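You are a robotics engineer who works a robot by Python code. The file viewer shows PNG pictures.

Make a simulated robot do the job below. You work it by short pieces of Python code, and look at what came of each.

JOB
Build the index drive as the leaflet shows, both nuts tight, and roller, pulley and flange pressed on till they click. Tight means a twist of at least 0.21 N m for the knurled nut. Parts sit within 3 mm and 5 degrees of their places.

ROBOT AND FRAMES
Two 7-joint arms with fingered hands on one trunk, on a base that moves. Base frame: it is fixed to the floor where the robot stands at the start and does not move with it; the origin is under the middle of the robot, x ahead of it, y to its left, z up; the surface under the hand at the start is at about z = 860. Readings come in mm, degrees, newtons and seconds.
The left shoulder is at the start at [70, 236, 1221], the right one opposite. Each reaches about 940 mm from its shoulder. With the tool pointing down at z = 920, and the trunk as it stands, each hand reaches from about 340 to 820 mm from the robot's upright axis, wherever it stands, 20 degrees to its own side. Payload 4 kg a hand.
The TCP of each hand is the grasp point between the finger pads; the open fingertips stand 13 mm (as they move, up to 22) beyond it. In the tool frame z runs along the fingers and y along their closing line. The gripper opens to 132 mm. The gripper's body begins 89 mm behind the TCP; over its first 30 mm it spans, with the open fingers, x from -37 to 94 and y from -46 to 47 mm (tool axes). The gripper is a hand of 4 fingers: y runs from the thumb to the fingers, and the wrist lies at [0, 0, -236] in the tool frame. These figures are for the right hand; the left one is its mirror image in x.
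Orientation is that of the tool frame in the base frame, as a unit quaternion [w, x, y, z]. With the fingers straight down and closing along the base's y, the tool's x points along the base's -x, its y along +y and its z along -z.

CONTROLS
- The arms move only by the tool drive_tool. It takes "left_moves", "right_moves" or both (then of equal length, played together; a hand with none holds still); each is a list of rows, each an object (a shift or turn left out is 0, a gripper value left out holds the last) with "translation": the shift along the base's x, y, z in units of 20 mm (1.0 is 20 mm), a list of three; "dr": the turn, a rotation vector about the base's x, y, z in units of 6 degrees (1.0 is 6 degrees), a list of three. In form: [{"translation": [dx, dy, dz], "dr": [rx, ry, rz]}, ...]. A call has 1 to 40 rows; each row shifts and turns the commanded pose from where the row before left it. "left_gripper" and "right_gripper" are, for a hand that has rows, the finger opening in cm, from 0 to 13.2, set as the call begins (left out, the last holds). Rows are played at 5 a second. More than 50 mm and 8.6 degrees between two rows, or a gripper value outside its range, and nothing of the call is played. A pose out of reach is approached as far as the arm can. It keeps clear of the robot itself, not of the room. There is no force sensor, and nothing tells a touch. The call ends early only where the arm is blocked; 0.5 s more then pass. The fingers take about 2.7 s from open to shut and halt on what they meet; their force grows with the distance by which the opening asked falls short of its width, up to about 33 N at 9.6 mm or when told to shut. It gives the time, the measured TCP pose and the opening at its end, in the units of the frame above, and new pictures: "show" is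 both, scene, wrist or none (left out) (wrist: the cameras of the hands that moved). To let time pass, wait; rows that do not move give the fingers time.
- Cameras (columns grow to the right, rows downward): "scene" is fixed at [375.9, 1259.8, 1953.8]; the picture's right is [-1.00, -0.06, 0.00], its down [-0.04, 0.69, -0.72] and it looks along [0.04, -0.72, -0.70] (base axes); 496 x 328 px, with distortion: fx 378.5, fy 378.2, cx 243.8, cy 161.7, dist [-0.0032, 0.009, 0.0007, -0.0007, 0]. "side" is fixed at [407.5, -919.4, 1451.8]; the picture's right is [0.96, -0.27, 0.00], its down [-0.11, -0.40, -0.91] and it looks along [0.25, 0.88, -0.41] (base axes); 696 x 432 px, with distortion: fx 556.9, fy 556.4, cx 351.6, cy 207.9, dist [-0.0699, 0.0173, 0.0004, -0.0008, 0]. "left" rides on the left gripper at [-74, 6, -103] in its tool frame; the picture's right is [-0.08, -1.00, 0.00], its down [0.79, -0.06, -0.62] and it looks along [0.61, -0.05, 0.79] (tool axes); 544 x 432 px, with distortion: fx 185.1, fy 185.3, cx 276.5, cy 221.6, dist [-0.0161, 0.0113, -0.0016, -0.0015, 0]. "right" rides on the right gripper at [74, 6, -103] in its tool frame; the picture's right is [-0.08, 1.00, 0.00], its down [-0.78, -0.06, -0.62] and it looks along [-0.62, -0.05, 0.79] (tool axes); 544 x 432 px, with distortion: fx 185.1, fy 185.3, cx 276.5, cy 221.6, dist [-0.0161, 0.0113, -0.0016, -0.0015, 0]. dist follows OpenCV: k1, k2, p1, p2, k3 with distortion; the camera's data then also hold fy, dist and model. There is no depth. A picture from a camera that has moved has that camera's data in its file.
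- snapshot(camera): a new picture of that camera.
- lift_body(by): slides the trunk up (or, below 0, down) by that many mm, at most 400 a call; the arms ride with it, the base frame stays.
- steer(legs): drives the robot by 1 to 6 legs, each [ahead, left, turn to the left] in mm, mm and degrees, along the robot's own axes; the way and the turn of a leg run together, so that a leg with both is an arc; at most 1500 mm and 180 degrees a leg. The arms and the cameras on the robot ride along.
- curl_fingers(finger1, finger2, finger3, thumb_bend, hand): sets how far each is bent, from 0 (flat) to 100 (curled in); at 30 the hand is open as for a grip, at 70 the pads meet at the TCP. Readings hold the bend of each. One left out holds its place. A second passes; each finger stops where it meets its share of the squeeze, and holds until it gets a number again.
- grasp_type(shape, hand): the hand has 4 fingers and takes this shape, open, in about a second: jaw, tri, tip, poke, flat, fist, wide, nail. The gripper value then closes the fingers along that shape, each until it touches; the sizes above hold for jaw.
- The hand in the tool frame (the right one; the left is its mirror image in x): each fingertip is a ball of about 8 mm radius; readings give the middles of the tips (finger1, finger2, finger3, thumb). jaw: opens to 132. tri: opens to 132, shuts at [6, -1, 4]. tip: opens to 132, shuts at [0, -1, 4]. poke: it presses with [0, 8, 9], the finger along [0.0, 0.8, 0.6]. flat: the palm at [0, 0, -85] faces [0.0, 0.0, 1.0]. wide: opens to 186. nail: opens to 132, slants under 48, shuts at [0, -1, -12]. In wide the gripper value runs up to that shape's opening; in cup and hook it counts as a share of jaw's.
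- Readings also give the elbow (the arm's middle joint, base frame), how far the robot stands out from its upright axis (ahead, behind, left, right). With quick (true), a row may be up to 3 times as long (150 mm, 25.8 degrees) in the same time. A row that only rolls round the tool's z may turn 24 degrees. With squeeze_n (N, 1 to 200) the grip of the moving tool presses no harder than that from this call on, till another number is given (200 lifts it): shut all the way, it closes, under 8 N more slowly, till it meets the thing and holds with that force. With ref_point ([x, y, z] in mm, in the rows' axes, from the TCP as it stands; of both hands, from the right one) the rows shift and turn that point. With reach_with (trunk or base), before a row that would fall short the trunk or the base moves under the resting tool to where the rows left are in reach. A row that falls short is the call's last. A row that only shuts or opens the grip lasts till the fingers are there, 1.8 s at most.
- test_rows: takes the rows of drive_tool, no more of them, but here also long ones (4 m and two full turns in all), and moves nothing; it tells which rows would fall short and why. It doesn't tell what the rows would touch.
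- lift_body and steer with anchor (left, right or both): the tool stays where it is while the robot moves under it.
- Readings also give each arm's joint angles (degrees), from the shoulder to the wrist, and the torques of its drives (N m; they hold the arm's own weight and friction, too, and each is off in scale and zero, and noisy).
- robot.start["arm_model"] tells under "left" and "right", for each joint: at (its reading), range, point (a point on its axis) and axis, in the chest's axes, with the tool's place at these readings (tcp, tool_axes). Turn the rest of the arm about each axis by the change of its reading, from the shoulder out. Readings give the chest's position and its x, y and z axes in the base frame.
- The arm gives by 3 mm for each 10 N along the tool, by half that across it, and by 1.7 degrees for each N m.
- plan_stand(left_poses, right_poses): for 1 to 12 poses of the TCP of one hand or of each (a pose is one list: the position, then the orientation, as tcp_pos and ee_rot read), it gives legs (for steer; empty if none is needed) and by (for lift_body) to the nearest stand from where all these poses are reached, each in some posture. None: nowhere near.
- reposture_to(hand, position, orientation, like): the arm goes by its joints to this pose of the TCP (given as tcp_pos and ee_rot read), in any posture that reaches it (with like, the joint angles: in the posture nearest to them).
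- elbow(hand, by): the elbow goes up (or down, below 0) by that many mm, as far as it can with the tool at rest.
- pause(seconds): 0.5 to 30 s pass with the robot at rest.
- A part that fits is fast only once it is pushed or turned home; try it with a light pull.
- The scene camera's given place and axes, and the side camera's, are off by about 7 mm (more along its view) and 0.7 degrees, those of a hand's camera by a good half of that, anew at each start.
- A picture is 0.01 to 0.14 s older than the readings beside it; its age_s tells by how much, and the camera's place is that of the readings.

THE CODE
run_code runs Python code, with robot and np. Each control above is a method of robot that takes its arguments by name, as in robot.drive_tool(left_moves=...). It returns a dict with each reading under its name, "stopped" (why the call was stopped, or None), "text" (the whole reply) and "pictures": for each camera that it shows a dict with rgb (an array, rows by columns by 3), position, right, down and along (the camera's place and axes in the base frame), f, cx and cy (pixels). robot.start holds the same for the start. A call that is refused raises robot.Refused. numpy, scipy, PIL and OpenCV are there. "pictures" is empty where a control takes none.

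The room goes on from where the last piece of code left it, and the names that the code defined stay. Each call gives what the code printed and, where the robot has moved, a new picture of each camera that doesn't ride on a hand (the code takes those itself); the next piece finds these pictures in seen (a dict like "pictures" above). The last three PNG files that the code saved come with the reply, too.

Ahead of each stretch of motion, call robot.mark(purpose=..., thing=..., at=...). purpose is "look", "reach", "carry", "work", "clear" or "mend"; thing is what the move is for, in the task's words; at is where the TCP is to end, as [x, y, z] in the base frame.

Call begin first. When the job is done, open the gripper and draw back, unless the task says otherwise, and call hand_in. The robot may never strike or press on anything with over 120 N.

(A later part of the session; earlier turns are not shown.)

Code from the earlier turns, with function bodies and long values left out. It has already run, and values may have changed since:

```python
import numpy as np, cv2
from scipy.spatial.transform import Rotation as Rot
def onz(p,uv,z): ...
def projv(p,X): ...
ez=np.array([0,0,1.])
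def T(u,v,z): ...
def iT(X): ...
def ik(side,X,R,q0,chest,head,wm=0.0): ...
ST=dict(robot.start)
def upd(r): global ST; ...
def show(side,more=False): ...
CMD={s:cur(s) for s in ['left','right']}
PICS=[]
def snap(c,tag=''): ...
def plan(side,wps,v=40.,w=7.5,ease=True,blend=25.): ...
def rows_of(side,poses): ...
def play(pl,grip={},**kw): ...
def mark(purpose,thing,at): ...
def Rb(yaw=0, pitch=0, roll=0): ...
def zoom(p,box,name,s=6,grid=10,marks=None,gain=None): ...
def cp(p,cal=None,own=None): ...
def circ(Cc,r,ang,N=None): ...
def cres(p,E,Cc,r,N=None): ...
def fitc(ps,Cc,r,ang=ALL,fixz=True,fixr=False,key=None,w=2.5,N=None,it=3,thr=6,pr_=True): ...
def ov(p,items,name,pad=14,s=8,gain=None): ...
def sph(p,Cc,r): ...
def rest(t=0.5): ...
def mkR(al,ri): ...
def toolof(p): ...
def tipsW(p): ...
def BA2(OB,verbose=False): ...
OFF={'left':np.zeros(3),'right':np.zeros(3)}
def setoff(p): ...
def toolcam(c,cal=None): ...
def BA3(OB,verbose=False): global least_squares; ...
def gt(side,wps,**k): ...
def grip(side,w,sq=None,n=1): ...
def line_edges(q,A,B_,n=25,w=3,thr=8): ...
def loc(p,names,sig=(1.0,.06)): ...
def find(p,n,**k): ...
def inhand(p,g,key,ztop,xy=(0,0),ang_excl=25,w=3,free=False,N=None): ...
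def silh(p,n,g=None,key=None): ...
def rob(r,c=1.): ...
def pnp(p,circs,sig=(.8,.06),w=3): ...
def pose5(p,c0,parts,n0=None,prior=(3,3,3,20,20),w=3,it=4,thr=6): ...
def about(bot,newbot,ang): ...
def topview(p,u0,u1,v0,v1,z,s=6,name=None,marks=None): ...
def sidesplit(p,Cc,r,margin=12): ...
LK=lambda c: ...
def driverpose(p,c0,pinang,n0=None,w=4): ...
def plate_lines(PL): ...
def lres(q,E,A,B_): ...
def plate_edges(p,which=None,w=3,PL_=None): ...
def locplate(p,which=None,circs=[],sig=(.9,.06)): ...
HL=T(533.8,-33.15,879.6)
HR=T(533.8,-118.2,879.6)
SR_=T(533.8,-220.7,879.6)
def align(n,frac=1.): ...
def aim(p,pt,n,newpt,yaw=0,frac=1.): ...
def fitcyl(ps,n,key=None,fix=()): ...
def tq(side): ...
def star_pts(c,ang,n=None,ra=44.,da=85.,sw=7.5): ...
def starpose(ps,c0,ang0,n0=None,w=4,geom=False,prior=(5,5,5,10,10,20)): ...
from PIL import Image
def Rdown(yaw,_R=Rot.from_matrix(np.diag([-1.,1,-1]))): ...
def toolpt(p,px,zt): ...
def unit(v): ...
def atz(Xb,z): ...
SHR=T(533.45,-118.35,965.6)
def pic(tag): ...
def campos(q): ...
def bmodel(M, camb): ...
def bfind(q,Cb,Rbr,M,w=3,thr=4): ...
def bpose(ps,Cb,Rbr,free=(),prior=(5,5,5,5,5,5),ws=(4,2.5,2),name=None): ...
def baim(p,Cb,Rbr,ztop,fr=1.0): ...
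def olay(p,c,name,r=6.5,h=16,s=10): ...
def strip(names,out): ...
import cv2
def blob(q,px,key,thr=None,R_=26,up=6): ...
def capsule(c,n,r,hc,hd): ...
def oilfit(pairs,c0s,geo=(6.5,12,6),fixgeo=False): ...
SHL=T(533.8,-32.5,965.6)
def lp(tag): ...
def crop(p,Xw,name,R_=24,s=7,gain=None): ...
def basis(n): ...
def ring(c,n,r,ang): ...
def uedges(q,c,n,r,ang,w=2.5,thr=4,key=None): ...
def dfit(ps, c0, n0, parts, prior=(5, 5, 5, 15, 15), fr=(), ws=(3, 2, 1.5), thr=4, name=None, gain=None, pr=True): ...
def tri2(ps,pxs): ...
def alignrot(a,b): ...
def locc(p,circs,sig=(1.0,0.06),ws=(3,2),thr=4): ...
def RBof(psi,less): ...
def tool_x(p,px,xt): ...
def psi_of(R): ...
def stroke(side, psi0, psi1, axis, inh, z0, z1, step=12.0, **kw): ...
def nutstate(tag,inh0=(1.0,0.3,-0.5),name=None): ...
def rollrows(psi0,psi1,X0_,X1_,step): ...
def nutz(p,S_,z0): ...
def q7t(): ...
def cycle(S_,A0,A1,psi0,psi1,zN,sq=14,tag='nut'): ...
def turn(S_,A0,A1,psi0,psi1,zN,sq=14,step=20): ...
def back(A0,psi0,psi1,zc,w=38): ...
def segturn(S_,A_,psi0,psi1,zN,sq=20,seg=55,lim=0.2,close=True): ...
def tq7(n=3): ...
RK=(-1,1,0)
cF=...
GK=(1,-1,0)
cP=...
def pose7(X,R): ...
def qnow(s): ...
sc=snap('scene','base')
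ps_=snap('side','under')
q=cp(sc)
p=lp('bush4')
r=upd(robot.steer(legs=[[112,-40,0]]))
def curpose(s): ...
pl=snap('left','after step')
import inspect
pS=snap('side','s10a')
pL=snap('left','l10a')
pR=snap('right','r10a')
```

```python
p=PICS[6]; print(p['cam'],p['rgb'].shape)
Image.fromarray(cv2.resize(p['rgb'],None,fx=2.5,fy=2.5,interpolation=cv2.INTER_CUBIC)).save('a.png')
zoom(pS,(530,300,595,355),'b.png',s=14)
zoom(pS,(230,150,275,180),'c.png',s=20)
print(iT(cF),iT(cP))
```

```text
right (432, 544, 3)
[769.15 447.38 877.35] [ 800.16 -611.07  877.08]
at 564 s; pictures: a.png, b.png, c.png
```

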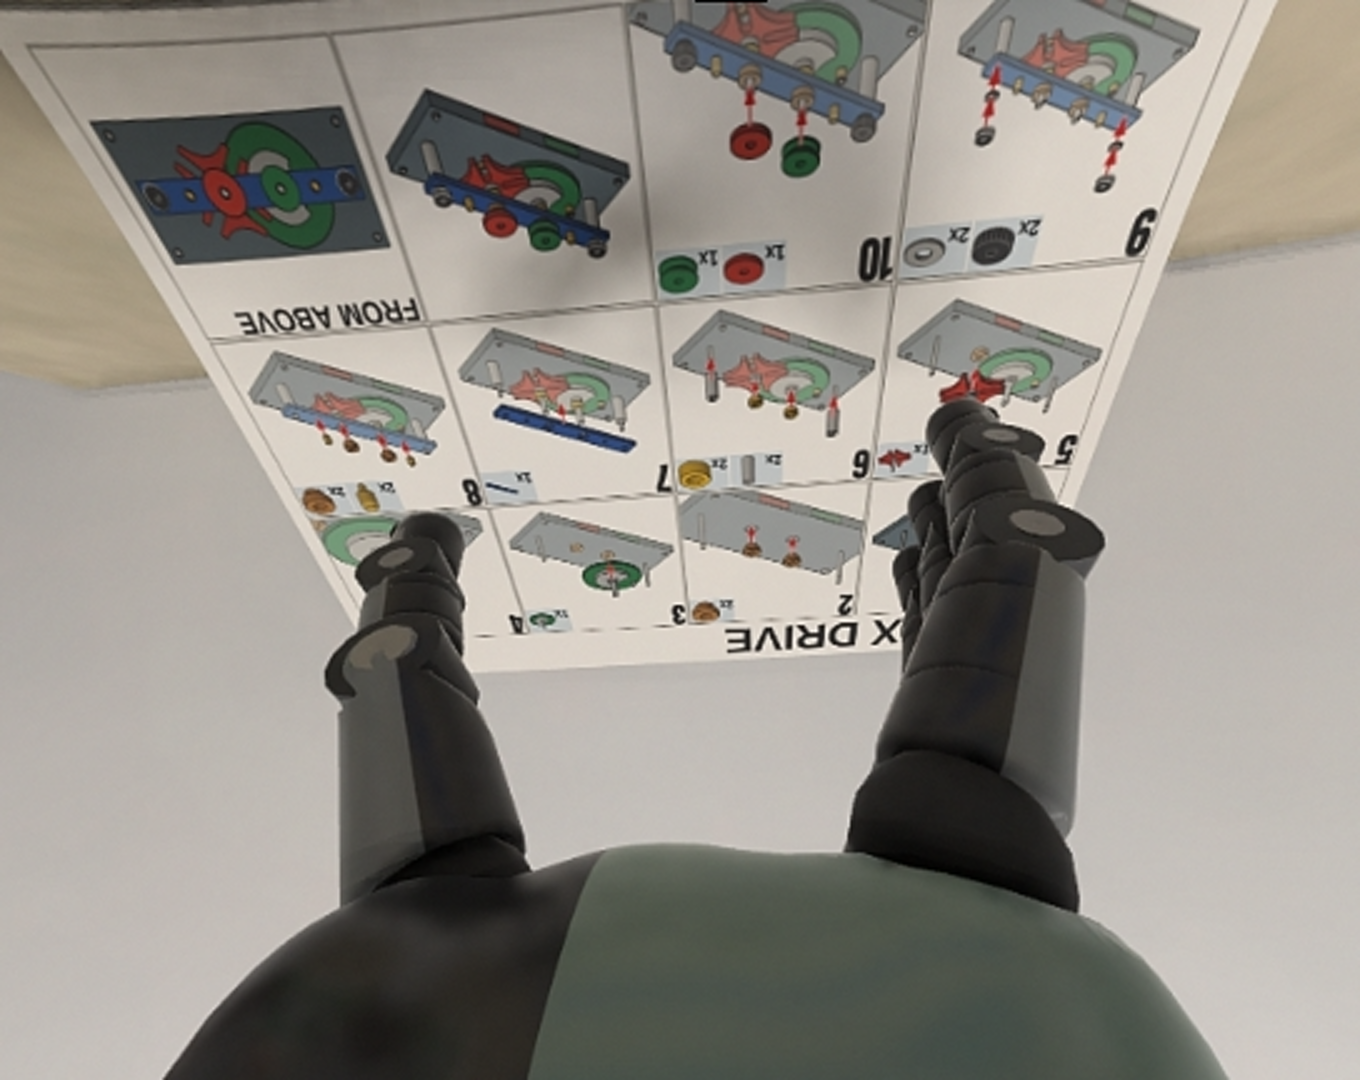

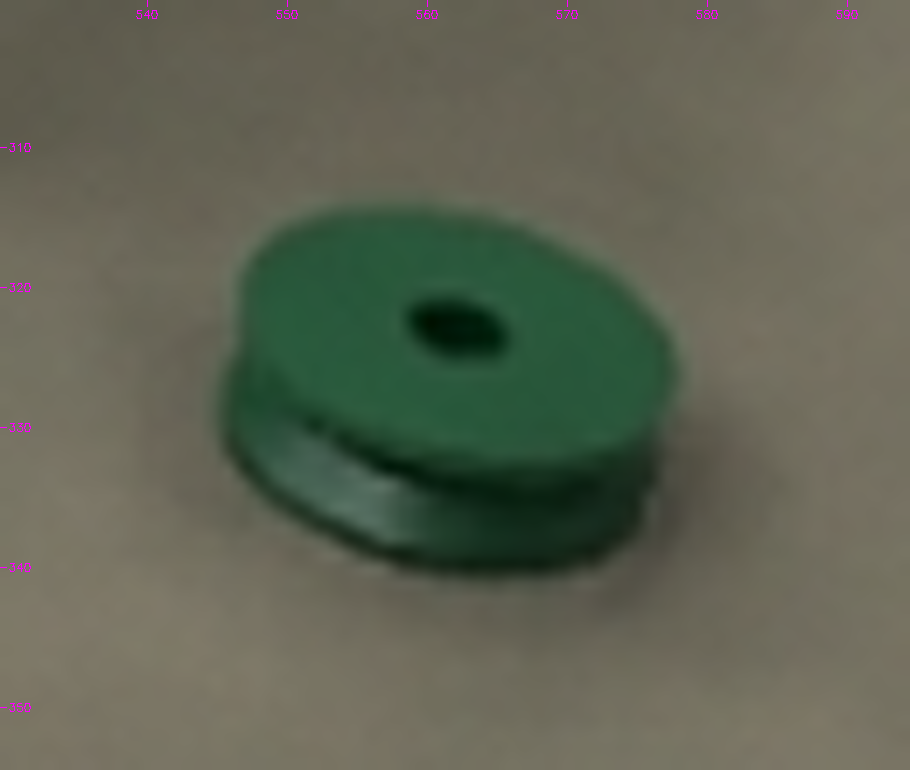

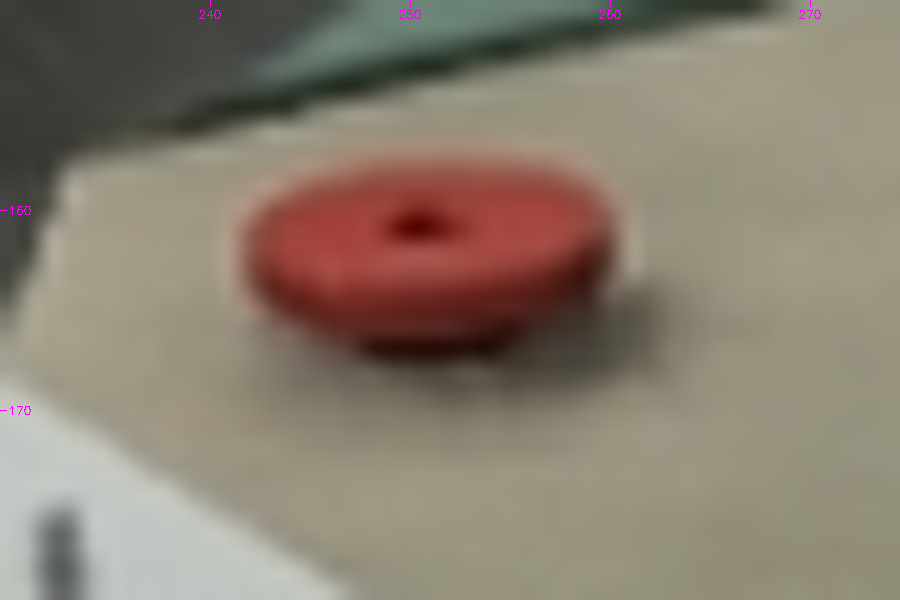

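```python
f=iT(cF); g=iT(cP)
wl=[(T(650,-100,1005),Rb(80)),(T(665,230,1000),Rb(100)),(T(f[0]-8,f[1]-15,945),Rb(110)),(T(f[0],f[1],917),Rb(110))]
wr=[(T(g[0]-8,g[1]+15,950),Rb(72)),(T(g[0],g[1],917),Rb(70))]
def test2(side,wps):
    print(side,robot.test_rows(**{side+'_moves':rows_of(side,[(np.array(X),R) for X,R in wps])})['text'])
test2('left',wl+[(T(f[0],f[1],878),Rb(110)),(T(f[0]-10,f[1]-20,960),Rb(110)),(T(650,230,1010),Rb(100)),(T(533.5,-118,1000),Rb(90)),(T(533.5,-118,955),Rb(90))])
test2('right',wr+[(T(g[0],g[1],878),Rb(70)),(T(g[0]-15,g[1]+20,960),Rb(72)),(T(650,-380,1010),Rb(80)),(T(533.8,-32.5,1000),Rb(90)),(T(533.8,-32.5,955),Rb(90))])
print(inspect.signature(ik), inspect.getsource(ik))
```

```text
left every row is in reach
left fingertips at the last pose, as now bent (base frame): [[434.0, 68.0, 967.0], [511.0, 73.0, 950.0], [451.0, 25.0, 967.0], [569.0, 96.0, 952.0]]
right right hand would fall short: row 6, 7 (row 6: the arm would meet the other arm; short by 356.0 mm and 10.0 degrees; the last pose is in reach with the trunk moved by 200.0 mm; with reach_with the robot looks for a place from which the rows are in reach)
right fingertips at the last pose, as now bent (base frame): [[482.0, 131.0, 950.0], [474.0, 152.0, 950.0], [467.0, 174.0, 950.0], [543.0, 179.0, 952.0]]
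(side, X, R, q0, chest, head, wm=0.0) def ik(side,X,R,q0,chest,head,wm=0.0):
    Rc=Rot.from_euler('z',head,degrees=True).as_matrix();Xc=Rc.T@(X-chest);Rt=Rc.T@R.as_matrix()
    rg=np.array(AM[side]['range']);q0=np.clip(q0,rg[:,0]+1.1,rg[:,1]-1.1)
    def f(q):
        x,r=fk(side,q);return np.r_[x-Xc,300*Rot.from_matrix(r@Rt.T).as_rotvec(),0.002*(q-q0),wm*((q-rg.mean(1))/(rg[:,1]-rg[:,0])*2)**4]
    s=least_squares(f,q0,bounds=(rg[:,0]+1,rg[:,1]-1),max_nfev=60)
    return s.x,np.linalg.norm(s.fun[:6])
at 564 s; pictures: scene, side
```

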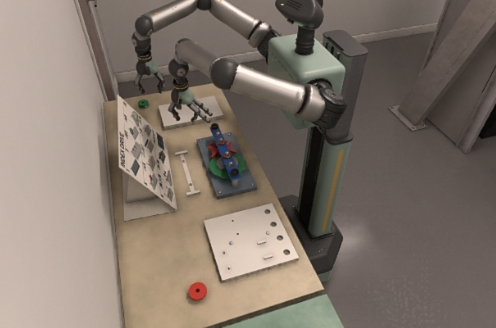

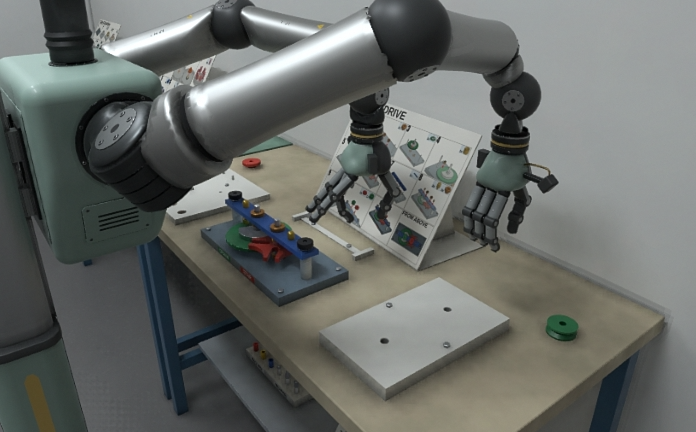

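```python
mark('reach','flange (left hand) and pulley (right hand)',T(f[0],f[1],878))
upd(robot.grasp_type(shape='jaw',hand='left'))
pl={'left':plan('left',wl,v=44),'right':plan('right',wr,v=14,w=3)}
print(len(pl['left']),len(pl['right']))
play(pl,{'left':78,'right':78})
show('left',1);show('right',1)
pL=snap('left','flange hover'); pR=snap('right','pulley hover')
Image.fromarray(cv2.resize(pL['rgb'],None,fx=2,fy=2,interpolation=cv2.INTER_CUBIC)).save('b.png')
Image.fromarray(cv2.resize(pR['rgb'],None,fx=2,fy=2,interpolation=cv2.INTER_CUBIC)).save('c.png')
```

```text
19 14
left uvz [768.55 446.35 917.8 ] rot [109.83  -0.09   0.21] w 78.7 q [109.1, 44.0, -136.6, 52.2, -70.9, 30.6, -62.7] t 570.2
  tips [[-23.5, 46.3, 5.2], [-0.7, 47.3, 4.7], [22.8, 47.3, 5.0], [0.3, -48.6, 4.2]] bend [47.0, 47.0, 46.0, 46.0] tq [20.36, -3.49, 5.38, -4.12, -0.05, 0.0, 0.03]
right uvz [ 799.68 -609.4   915.3 ] rot [70.22 -0.   -0.16] w 77.4 q [106.1, 38.1, -137.5, 45.8, -70.2, 34.6, -61.1] t 570.2
  tips [[22.2, 47.1, 4.9], [-0.2, 47.4, 5.8], [-22.9, 46.7, 4.6], [-0.3, -49.5, 3.7]] bend [47.0, 47.0, 47.0, 47.0] tq [22.33, -4.43, 2.94, -4.93, -0.09, 0.01, -0.01]
at 570 s; pictures: scene, side, b.png, c.png
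```

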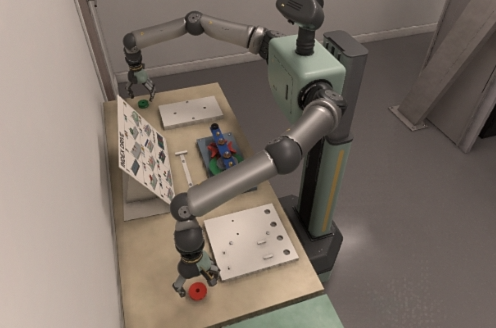

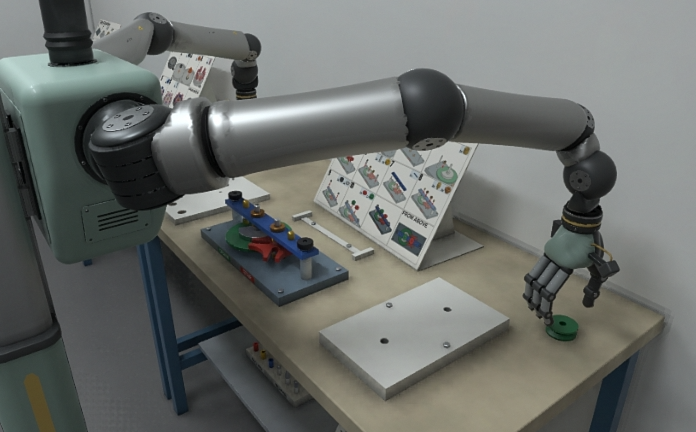

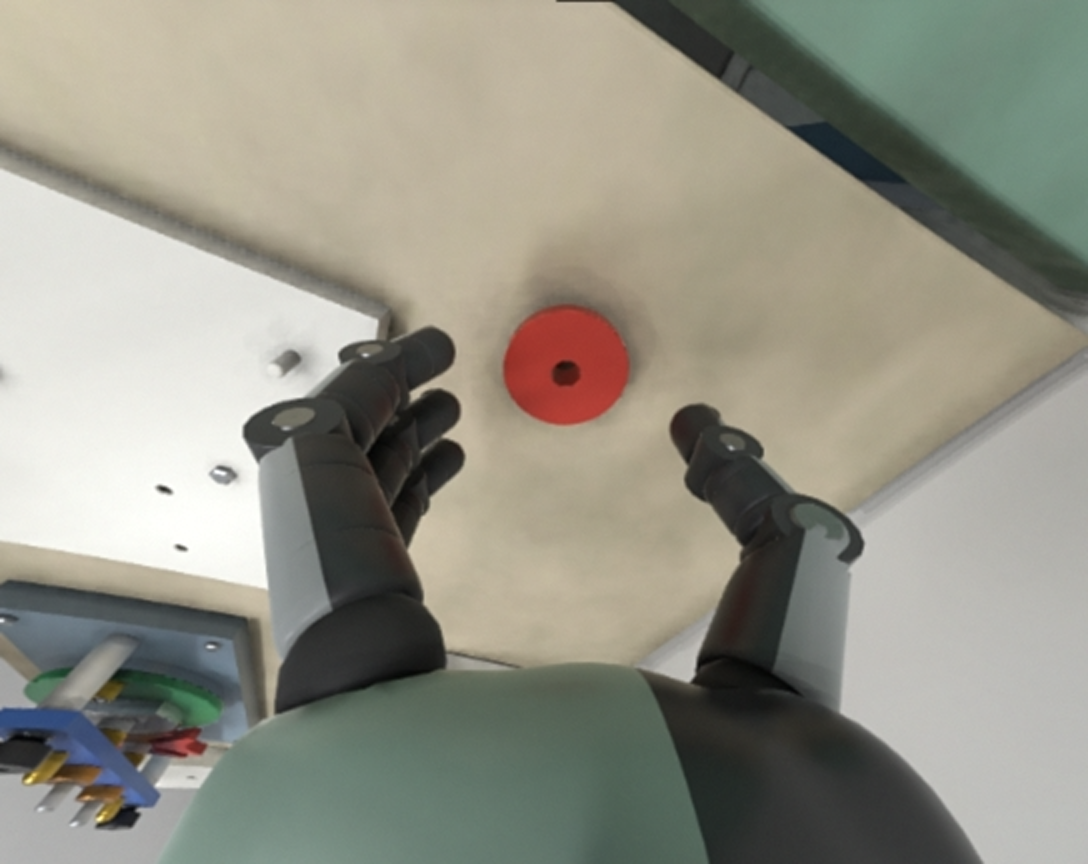

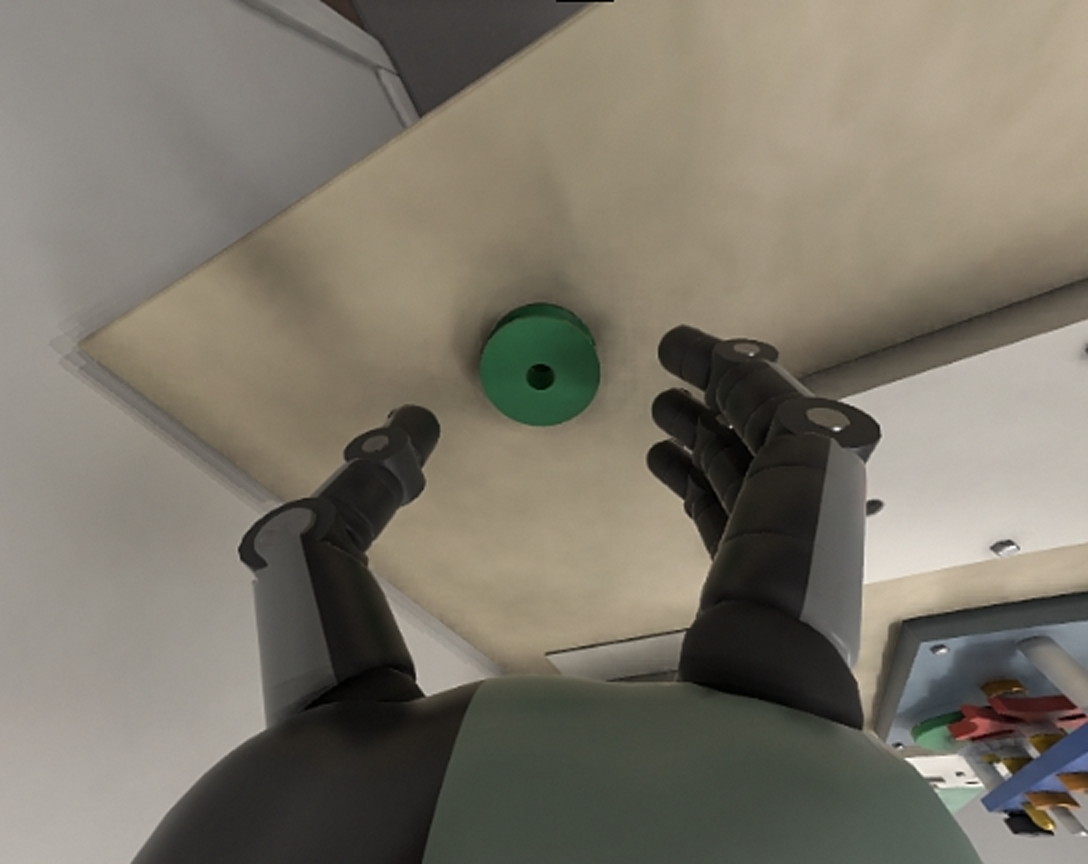

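```python
setoff(pL); setoff(pR)
pF0=pL; pP0=pR
cF1,nF1,ppF=dfit([pL],cF,ez,[[0,27.5,'far',RK],[8.5,27.5,'near',RK],[0,6.25,'all',None]],prior=(6,6,3,.3,.3),fr=[([1],0),([2],1)],ws=(4,3,2),name='b.png')
pS=snap('side','s10b')
cP1,nP1,ppP=dfit([pR],cP,ez,[[0,26,'far',GK],[15,26,'near',GK],[0,6.25,'all',None]],prior=(6,6,1.5,.3,.3),fr=[([1],0),([0,1],1),([2],1)],ws=(4,3,2),name='c.png')
zoom(pR,(230,140,310,220),'a.png',s=12,gain=(0,140))
```

```text
true [768.03 446.52 917.81] off [-1.12 -0.86  0.81] rot [ 0.08 -0.2  -0.14]
true [ 798.34 -609.62  916.4 ] off [-1.82  1.45 -0.6 ] rot [-0.07 -0.16  0.13]
disc [768.4  447.35 878.07] n [-0.  0.  1.] tilt 0.1 [32, 23, 60] med 0.02 sd [0.12 0.21 0.41 0.28 0.26] [(0, 27.5), (np.float64(6.38), 27.5), (0, np.float64(6.25))]
disc [ 801.09 -610.19  877.16] n [ 0. -0.  1.] tilt 0.2 [32, 22, 60] med 0.02 sd [0.38 0.69 1.48 0.26 0.28] [(0, np.float64(26.06)), (np.float64(16.65), np.float64(26.06)), (0, np.float64(6.18))]
at 570 s; pictures: b.png, c.png, a.png
```

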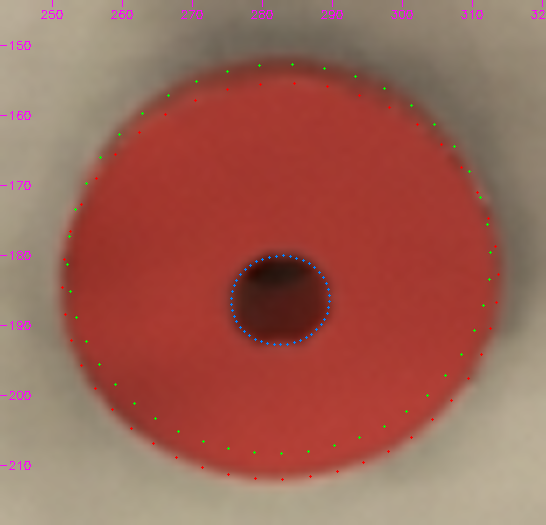

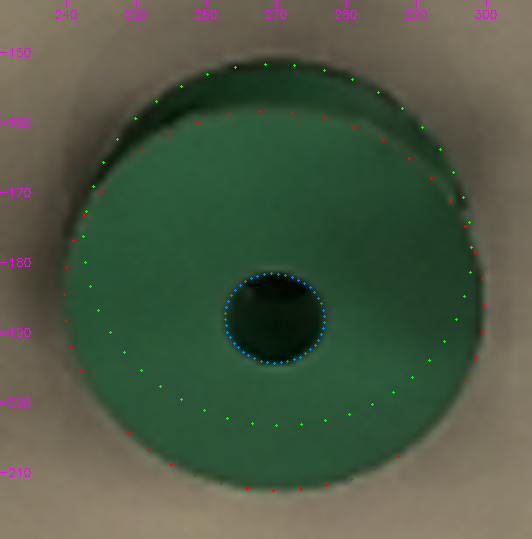

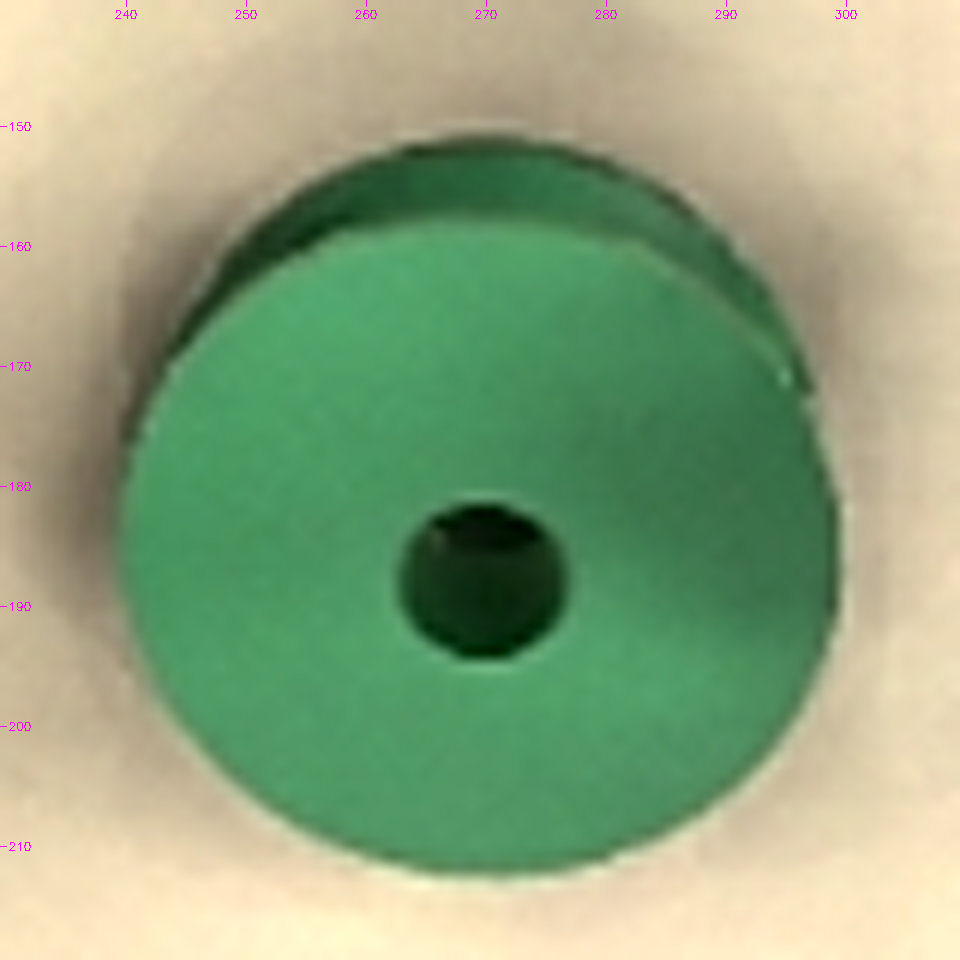

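```python
pr_=[p for p in PICS if p['tag']=='r10a'][0]
inpic=lambda P,q:(lambda u:(u[:,1]>6)&(u[:,0]>6))(projv(q,P))
cP2,nP2,ppP=dfit([pP0,pr_],cP1,ez,[[0,26,'far',GK,inpic],[16.5,26,'near',GK,inpic],[0,6.25,'all',None,inpic]],prior=(6,6,6,.1,.1),fr=[([1],0),([0,1],1),([2],1)],ws=(4,3,2),name='c.png')
# earlier left pictures with flange in view
c_=[]
for p in PICS[:-6]:
    if p['cam']=='left':
        q=cp(p); d=cF1-campos(q)
        if d@q['along']>50:
            u=projv(q,np.array([cF1]))[0]
            if 20<u[0]<524 and 20<u[1]<330: 
                px=p['rgb'][int(u[1])+0,int(u[0])+3]
                c_.append((round(np.linalg.norm(d)),p['id'],p['tag'],u.round(),px))
for x in sorted(c_,key=lambda t:t[0])[:12]: print(x)
zoom(pF0,(243,140,323,220),'a.png',s=12,gain=(0,200))
```

```text
disc [ 800.34 -611.    878.94] n [-0. -0.  1.] tilt 0.0 [32, 22, 60, 13, 22, 60] med 0.25 sd [0.05 0.04 0.12 0.1  0.1 ] [(0, np.float64(25.74)), (np.float64(16.58), np.float64(25.74)), (0, np.float64(6.15))]
(194, 95, 'spacer2 at', array([429., 148.]), array([69, 20, 14], dtype=uint8))
(208, 90, 'spacer1 held', array([493., 137.]), array([64, 18, 13], dtype=uint8))
(213, 89, 'spacer1 at', array([485., 136.]), array([50, 13,  8], dtype=uint8))
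(224, 94, 'spacer2', array([401., 136.]), array([64, 20, 15], dtype=uint8))
(227, 87, 'spacer1', array([439.,  53.]), array([62, 19, 14], dtype=uint8))
(258, 166, 'washerA at', array([490., 271.]), array([57, 16, 11], dtype=uint8))
(258, 167, 'washerA at2', array([488., 273.]), array([54, 12,  8], dtype=uint8))
(258, 168, 'washerA shut', array([485., 271.]), array([63, 10,  6], dtype=uint8))
(260, 169, 'washerA shut2', array([491., 272.]), array([53, 12,  7], dtype=uint8))
(267, 165, 'washerA', array([463., 251.]), array([58, 16, 11], dtype=uint8))
(270, 170, 'washerA up', array([465., 250.]), array([62, 16, 12], dtype=uint8))
(277, 187, 'nut1 at', array([383., 296.]), array([56, 55, 50], dtype=uint8))
at 570 s; pictures: c.png, a.png
```

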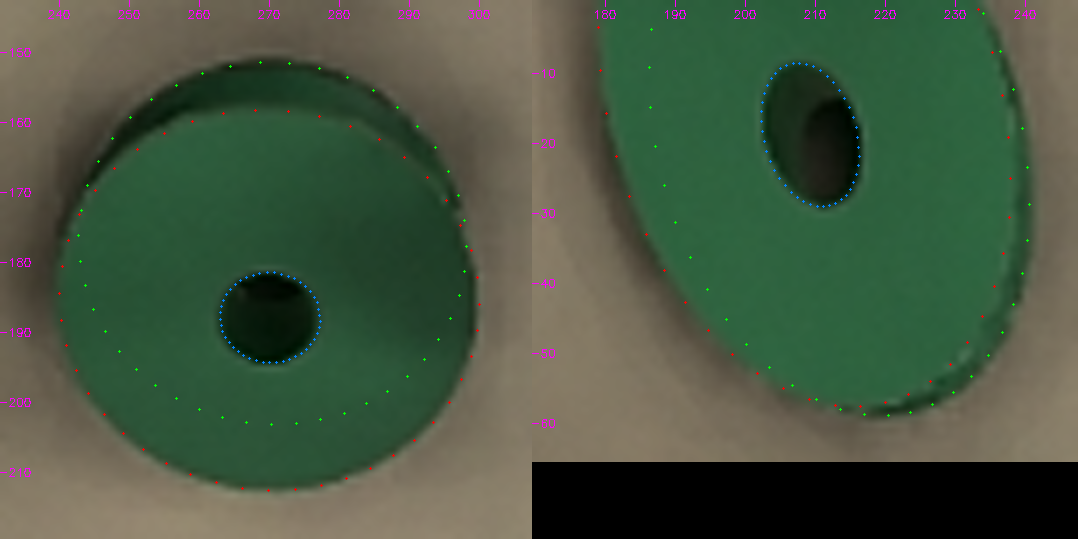

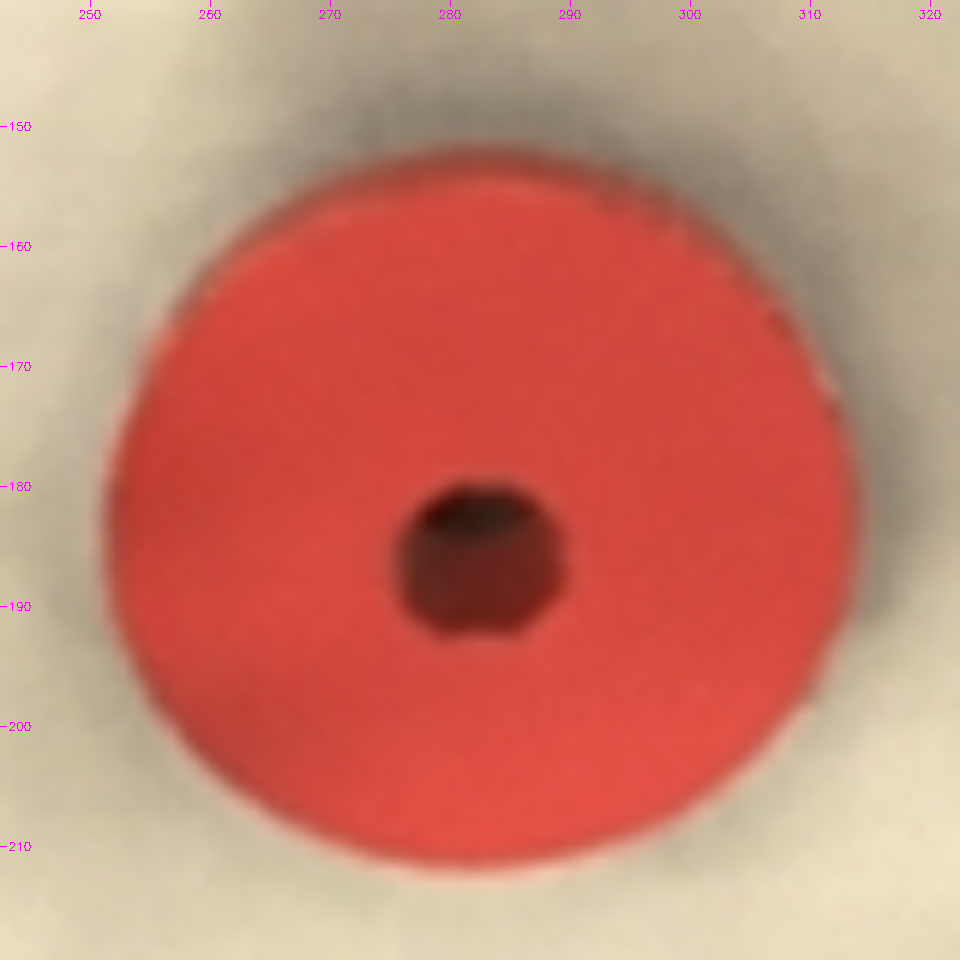

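```python
RL=Rb(110); RR=Rb(70)
XL=atz(cF1,879.6)+RL.apply([0,0.9,0]); XR=atz(cP2,878.2)+RR.apply([0,1.0,0])
mark('reach','flange (left hand) and pulley (right hand)',XL)
tl0,tr0=tq('left'),tq('right')
pl={'left':plan('left',[(atz(XL,895)-OFF['left'],RL),(XL-OFF['left'],RL)],v=12),'right':plan('right',[(atz(XR,895)-OFF['right'],RR),(XR-OFF['right'],RR)],v=12)}
play(pl,{'left':68,'right':66})
show('left',1);show('right',1)
pL=snap('left','flange at'); pR=snap('right','pulley at'); setoff(pL); setoff(pR)
cF2,nF2,ppF=dfit([pL],cF1,ez,[[0,27.5,'far',RK],[6.4,27.5,'near',RK],[0,6.25,'all',None]],prior=(3,3,3,.3,.3),fr=[([1],0),([2],1)],ws=(4,3,2),name='b.png')
cP3,nP3,ppP=dfit([pR],cP2,ez,[[0,25.75,'far',GK],[16.5,25.75,'near',GK],[0,6.15,'all',None]],prior=(3,3,3,.3,.3),fr=[([1],0),([2],1)],ws=(4,3,2),name='c.png')
for p,c in ((pL,cF2),(pR,cP3)):
    X,R=toolof(p); print(p['cam'],'part top in tool',R.inv().apply(c-X))
zoom(pL,(190,150,380,270),'b.png',s=6,gain=(0,200));zoom(pR,(170,150,360,270),'c.png',s=6,gain=(0,160));strip(['b.png','c.png'],'a.png')
```

```text
left uvz [767.96 448.4  879.9 ] rot [109.83  -0.2    0.16] w 67.4 q [102.8, 44.6, -131.7, 49.8, -69.4, 27.5, -63.6] t 571.6
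  tips [[-23.5, 41.9, 5.3], [-0.3, 42.9, 5.3], [23.6, 42.0, 4.9], [-0.1, -43.7, 2.9]] bend [50.0, 50.0, 49.0, 50.0] tq [20.51, -2.41, 5.24, -3.6, 0.04, -0.12, 0.16]
right uvz [ 801.69 -610.83  878.5 ] rot [70.22 -0.   -0.16] w 65.8 q [99.8, 37.6, -133.1, 41.5, -69.1, 32.3, -62.7] t 571.6
  tips [[23.2, 41.4, 4.4], [-0.7, 40.6, 4.4], [-22.6, 41.4, 5.5], [0.5, -42.6, 4.2]] bend [50.0, 50.0, 50.0, 50.0] tq [22.96, -2.38, 2.94, -3.99, -0.09, -0.14, 0.04]
true [768.4  447.61 879.51] off [-0.27 -0.29  0.72] rot [ 0.02 -0.25 -0.23]
true [ 799.88 -611.23  878.17] off [-1.35  0.87 -0.63] rot [-0.07 -0.09  0.1 ]
disc [768.65 447.25 878.11] n [-0.  0.  1.] tilt 0.1 [32, 23, 60] med 0.04 sd [0.12 0.22 0.31 0.24 0.23] [(0, 27.5), (np.float64(8.27), 27.5), (0, np.float64(6.26))]
disc [ 799.69 -611.11  878.02] n [0. 0. 1.] tilt 0.1 [32, 23, 60] med 0.02 sd [0.1  0.18 0.26 0.24 0.23] [(0, 25.75), (np.float64(16.51), 25.75), (0, np.float64(6.16))]
left part top in tool [ 0.42 -0.1   1.4 ]
right part top in tool [-0.05  0.22  0.14]
at 572 s; pictures: scene, side
```

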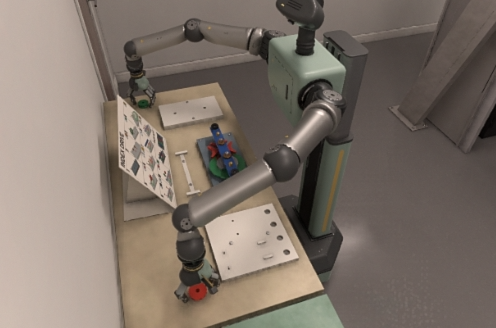

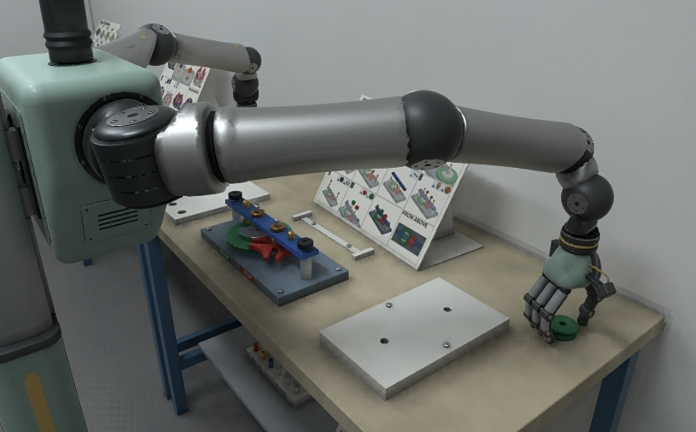

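```python
X,R=CMD['right']
play({'left':[CMD['left']],'right':[(X-1.9*ez,R)]})
play({'left':[CMD['left']],'right':[CMD['right']]},{'left':0,'right':0},squeeze_n=30)
show('left',1);show('right',1)
pL=snap('left','flange shut'); pR=snap('right','pulley shut'); setoff(pL); setoff(pR)
def fitF(p,c0,n0=ez,name=None,prior=(3,3,3,4,4)):
    return dfit([p],c0,n0,[[0,27.5,'far',RK],[8.0,27.5,'near',RK],[0,6.25,'all',None]],prior=prior,ws=(4,3,2),name=name)[:2]
def fitP(p,c0,n0=ez,name=None,prior=(3,3,3,4,4)):
    return dfit([p],c0,n0,[[0,25.75,'far',GK],[16.5,25.75,'near',GK],[0,6.15,'all',None]],prior=prior,ws=(4,3,2),name=name)[:2]
cF3,nF3=fitF(pL,cF2); cP4,nP4=fitP(pR,cP3)
for p,c,n in ((pL,cF3,nF3),(pR,cP4,nP4)):
    X,R=toolof(p); print(p['cam'],'part top in tool',R.inv().apply(c-X),R.inv().apply(n))
zoom(pL,(190,150,380,270),'d1.png',s=6,gain=(0,200));zoom(pR,(170,150,360,270),'d2.png',s=6,gain=(0,160))
```

```text
left uvz [767.92 448.31 880.1 ] rot [109.83  -0.2    0.16] w 47.9 q [102.9, 44.6, -131.7, 49.9, -69.4, 27.5, -63.5] t 573.6
  tips [[-23.1, 24.9, 5.0], [0.2, 35.4, 4.8], [23.5, 25.9, 6.2], [0.0, -37.9, 2.8]] bend [60.0, 53.0, 59.0, 53.0] tq [20.68, -2.49, 5.41, -3.82, 0.02, -0.07, 0.12]
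right uvz [ 801.37 -609.74  876.4 ] rot [70.22 -0.   -0.16] w 44.1 q [99.7, 37.9, -132.8, 42.0, -69.0, 31.9, -62.4] t 573.6
  tips [[23.3, 23.7, 4.4], [-0.1, 32.0, 5.9], [-22.7, 22.6, 5.6], [0.4, -33.9, 2.8]] bend [60.0, 55.0, 61.0, 54.0] tq [22.63, -3.19, 3.17, -4.66, -0.07, -0.12, 0.07]
true [768.31 447.45 879.68] off [-0.36 -0.46  0.89] rot [ 0.04 -0.24 -0.23]
true [ 800.22 -610.11  876.55] off [-1.01  2.   -0.35] rot [-0.13 -0.19  0.1 ]
disc [769.11 447.67 878.29] n [0.01 0.01 1.  ] tilt 0.7 [31, 18, 60] med 0.17 sd [0.1  0.16 0.28 0.38 0.36] [(0, 27.5), (8.0, 27.5), (0, 6.25)]
disc [ 800.67 -610.43  878.29] n [0. 0. 1.] tilt 0.2 [32, 16, 60] med 0.01 sd [0.07 0.11 0.18 0.29 0.34] [(0, 25.75), (16.5, 25.75), (0, 6.15)]
left part top in tool [ 0.06 -0.82  1.39] [-0.   -0.02 -1.  ]
right part top in tool [ 0.15 -0.54 -1.73] [-0. -0. -1.]
at 574 s; pictures: scene, side, d1.png, d2.png
```

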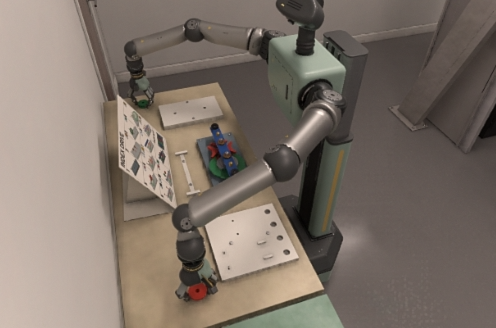

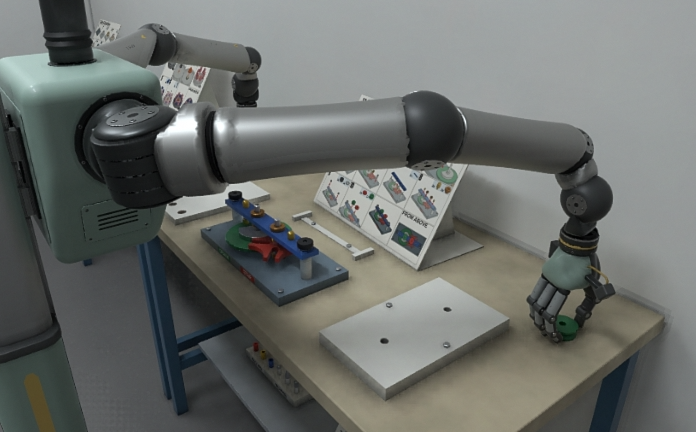

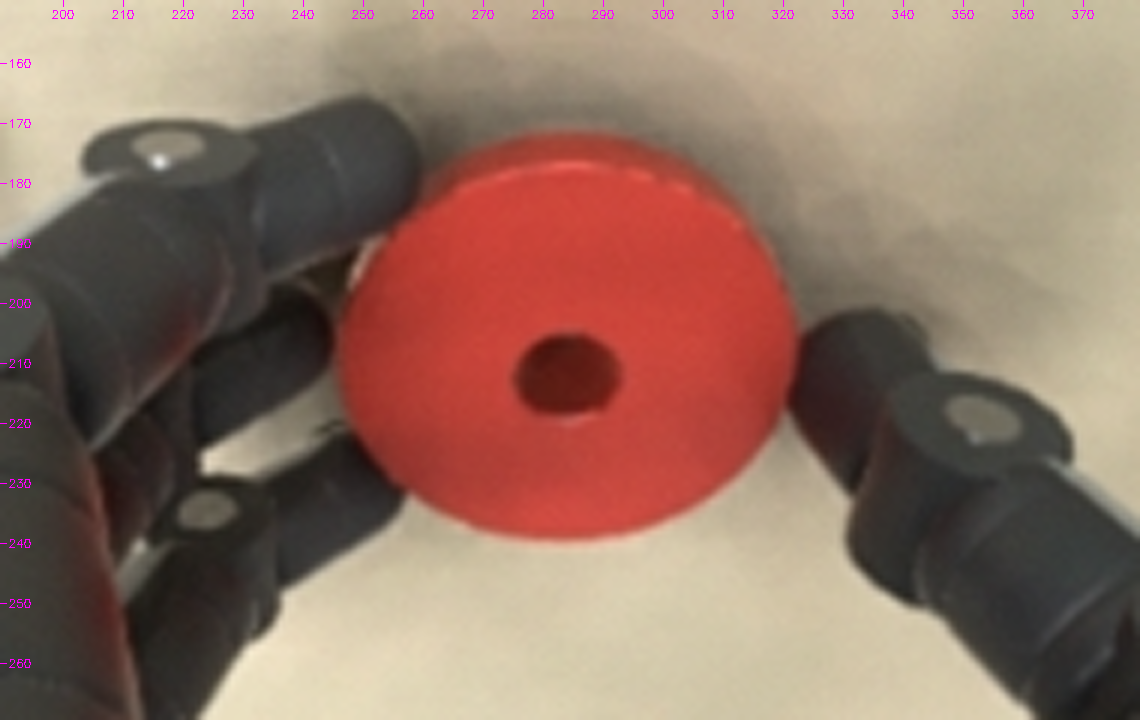

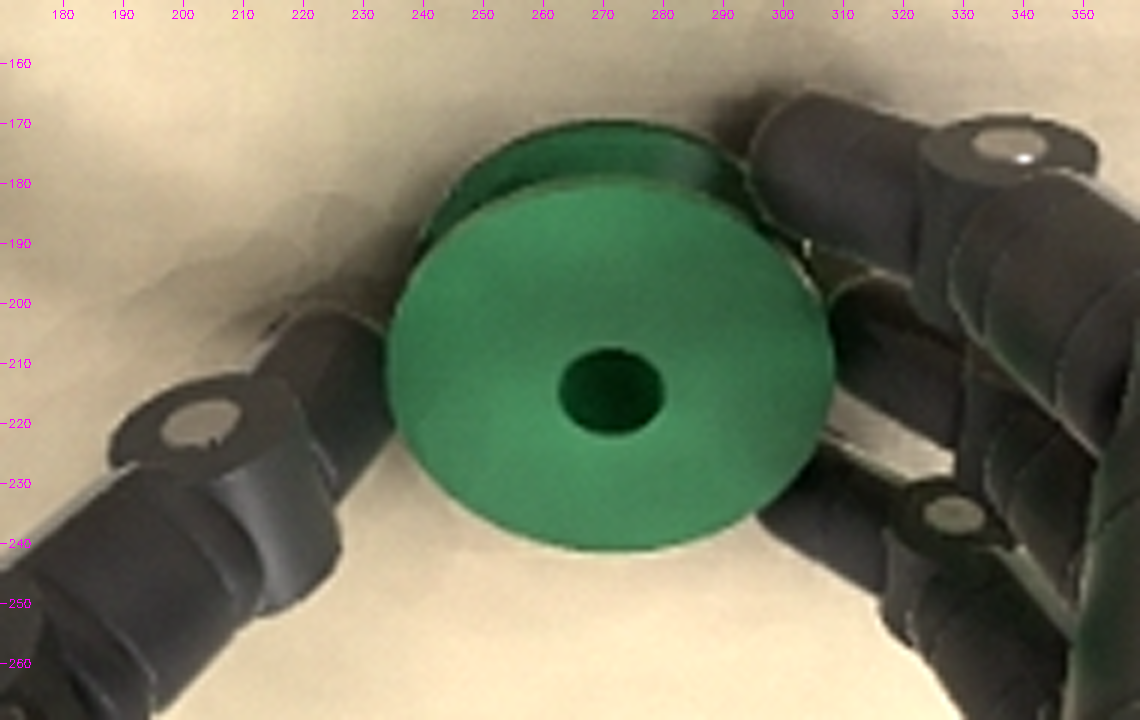

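```python
print(iT(SHL),iT(SHR))
sr=iT(SHR); sl=iT(SHL)
RL=Rb(90)
XLh=T(sr[0],sr[1],996)+RL.apply([0,0.8,0])
mark('carry','flange to the star shaft, pulley toward the driver shaft',XLh)
a=iT(CMD['left'][0]); b=iT(CMD['right'][0])
wl=[(T(a[0],a[1],900),Rb(110)),(T(a[0]-25,a[1]-40,960),Rb(108)),(T(640,200,1015),Rb(100)),(T(545,-85,1012),Rb(91)),(XLh,RL)]
wr=[(T(b[0],b[1],897),Rb(70)),(T(b[0]-20,b[1]+25,955),Rb(72)),(T(670,-450,1005),Rb(80))]
pl={'left':plan('left',wl,v=38),'right':plan('right',wr,v=20,w=3)}
play(pl)
rest(0.5)
show('left',1);show('right',1)
pL=snap('left','flange over shaft'); pR=snap('right','pulley wait')
Image.fromarray(cv2.resize(pL['rgb'],None,fx=2,fy=2,interpolation=cv2.INTER_CUBIC)).save('e1.png')
locplate(pL)
X,R=toolof(pL)
cF4,nF4=fitF(pL,X+R.apply([0.06,-0.82,1.39]),name='e2.png')
print('part top in tool',R.inv().apply(cF4-X),R.inv().apply(nF4))
```

```text
[533.8 -32.5 965.6] [ 533.45 -118.35  965.6 ]
left uvz [ 532.14 -119.08  993.9 ] rot [90.04  0.06 -0.09] w 0.1 q [121.7, 7.7, -104.2, 119.0, -66.0, 22.7, 22.0] t 579.5
  tips [[-22.7, -5.0, 1.4], [-0.1, 12.9, 7.2], [23.2, -5.2, 0.9], [-0.5, 2.5, -0.5]] bend [76.0, 67.0, 76.0, 71.0] tq [14.97, 2.87, 7.62, -3.01, -0.05, 0.01, 0.08]
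right uvz [ 669.48 -447.75 1005.6 ] rot [79.88 -0.07  0.09] w 39.5 q [130.4, 52.9, -128.8, 104.9, -79.3, 20.8, -33.6] t 579.5
  tips [[22.9, 19.0, 4.7], [0.2, 30.1, 5.3], [-22.7, 19.9, 4.8], [0.6, -31.9, 2.9]] bend [63.0, 57.0, 63.0, 55.0] tq [16.24, -7.05, 7.69, -3.0, -0.11, -0.05, 0.08]
own [-0.01 -0.36  0.4 ] [-0.01  0.   -0.  ] {'front': (36, np.float64(-0.02)), 'back': (39, np.float64(-0.03)), 'right': (3, np.float64(-0.07))}
true [ 532.85 -119.53  994.47] off [ 0.2  -1.18 -1.53] rot [-0.07  0.12  0.13]
disc [ 533.06 -115.3   996.25] n [-0.35  0.08  0.93] tilt 21.3 [0, 13, 27] med 0.45 sd [0.22 0.69 1.4  4.   3.33] [(0, 27.5), (8.0, 27.5), (0, 6.25)]
part top in tool [-4.23 -0.21 -1.78] [-0.08  0.36 -0.93]
at 580 s; pictures: scene, side, e1.png, e2.png
```

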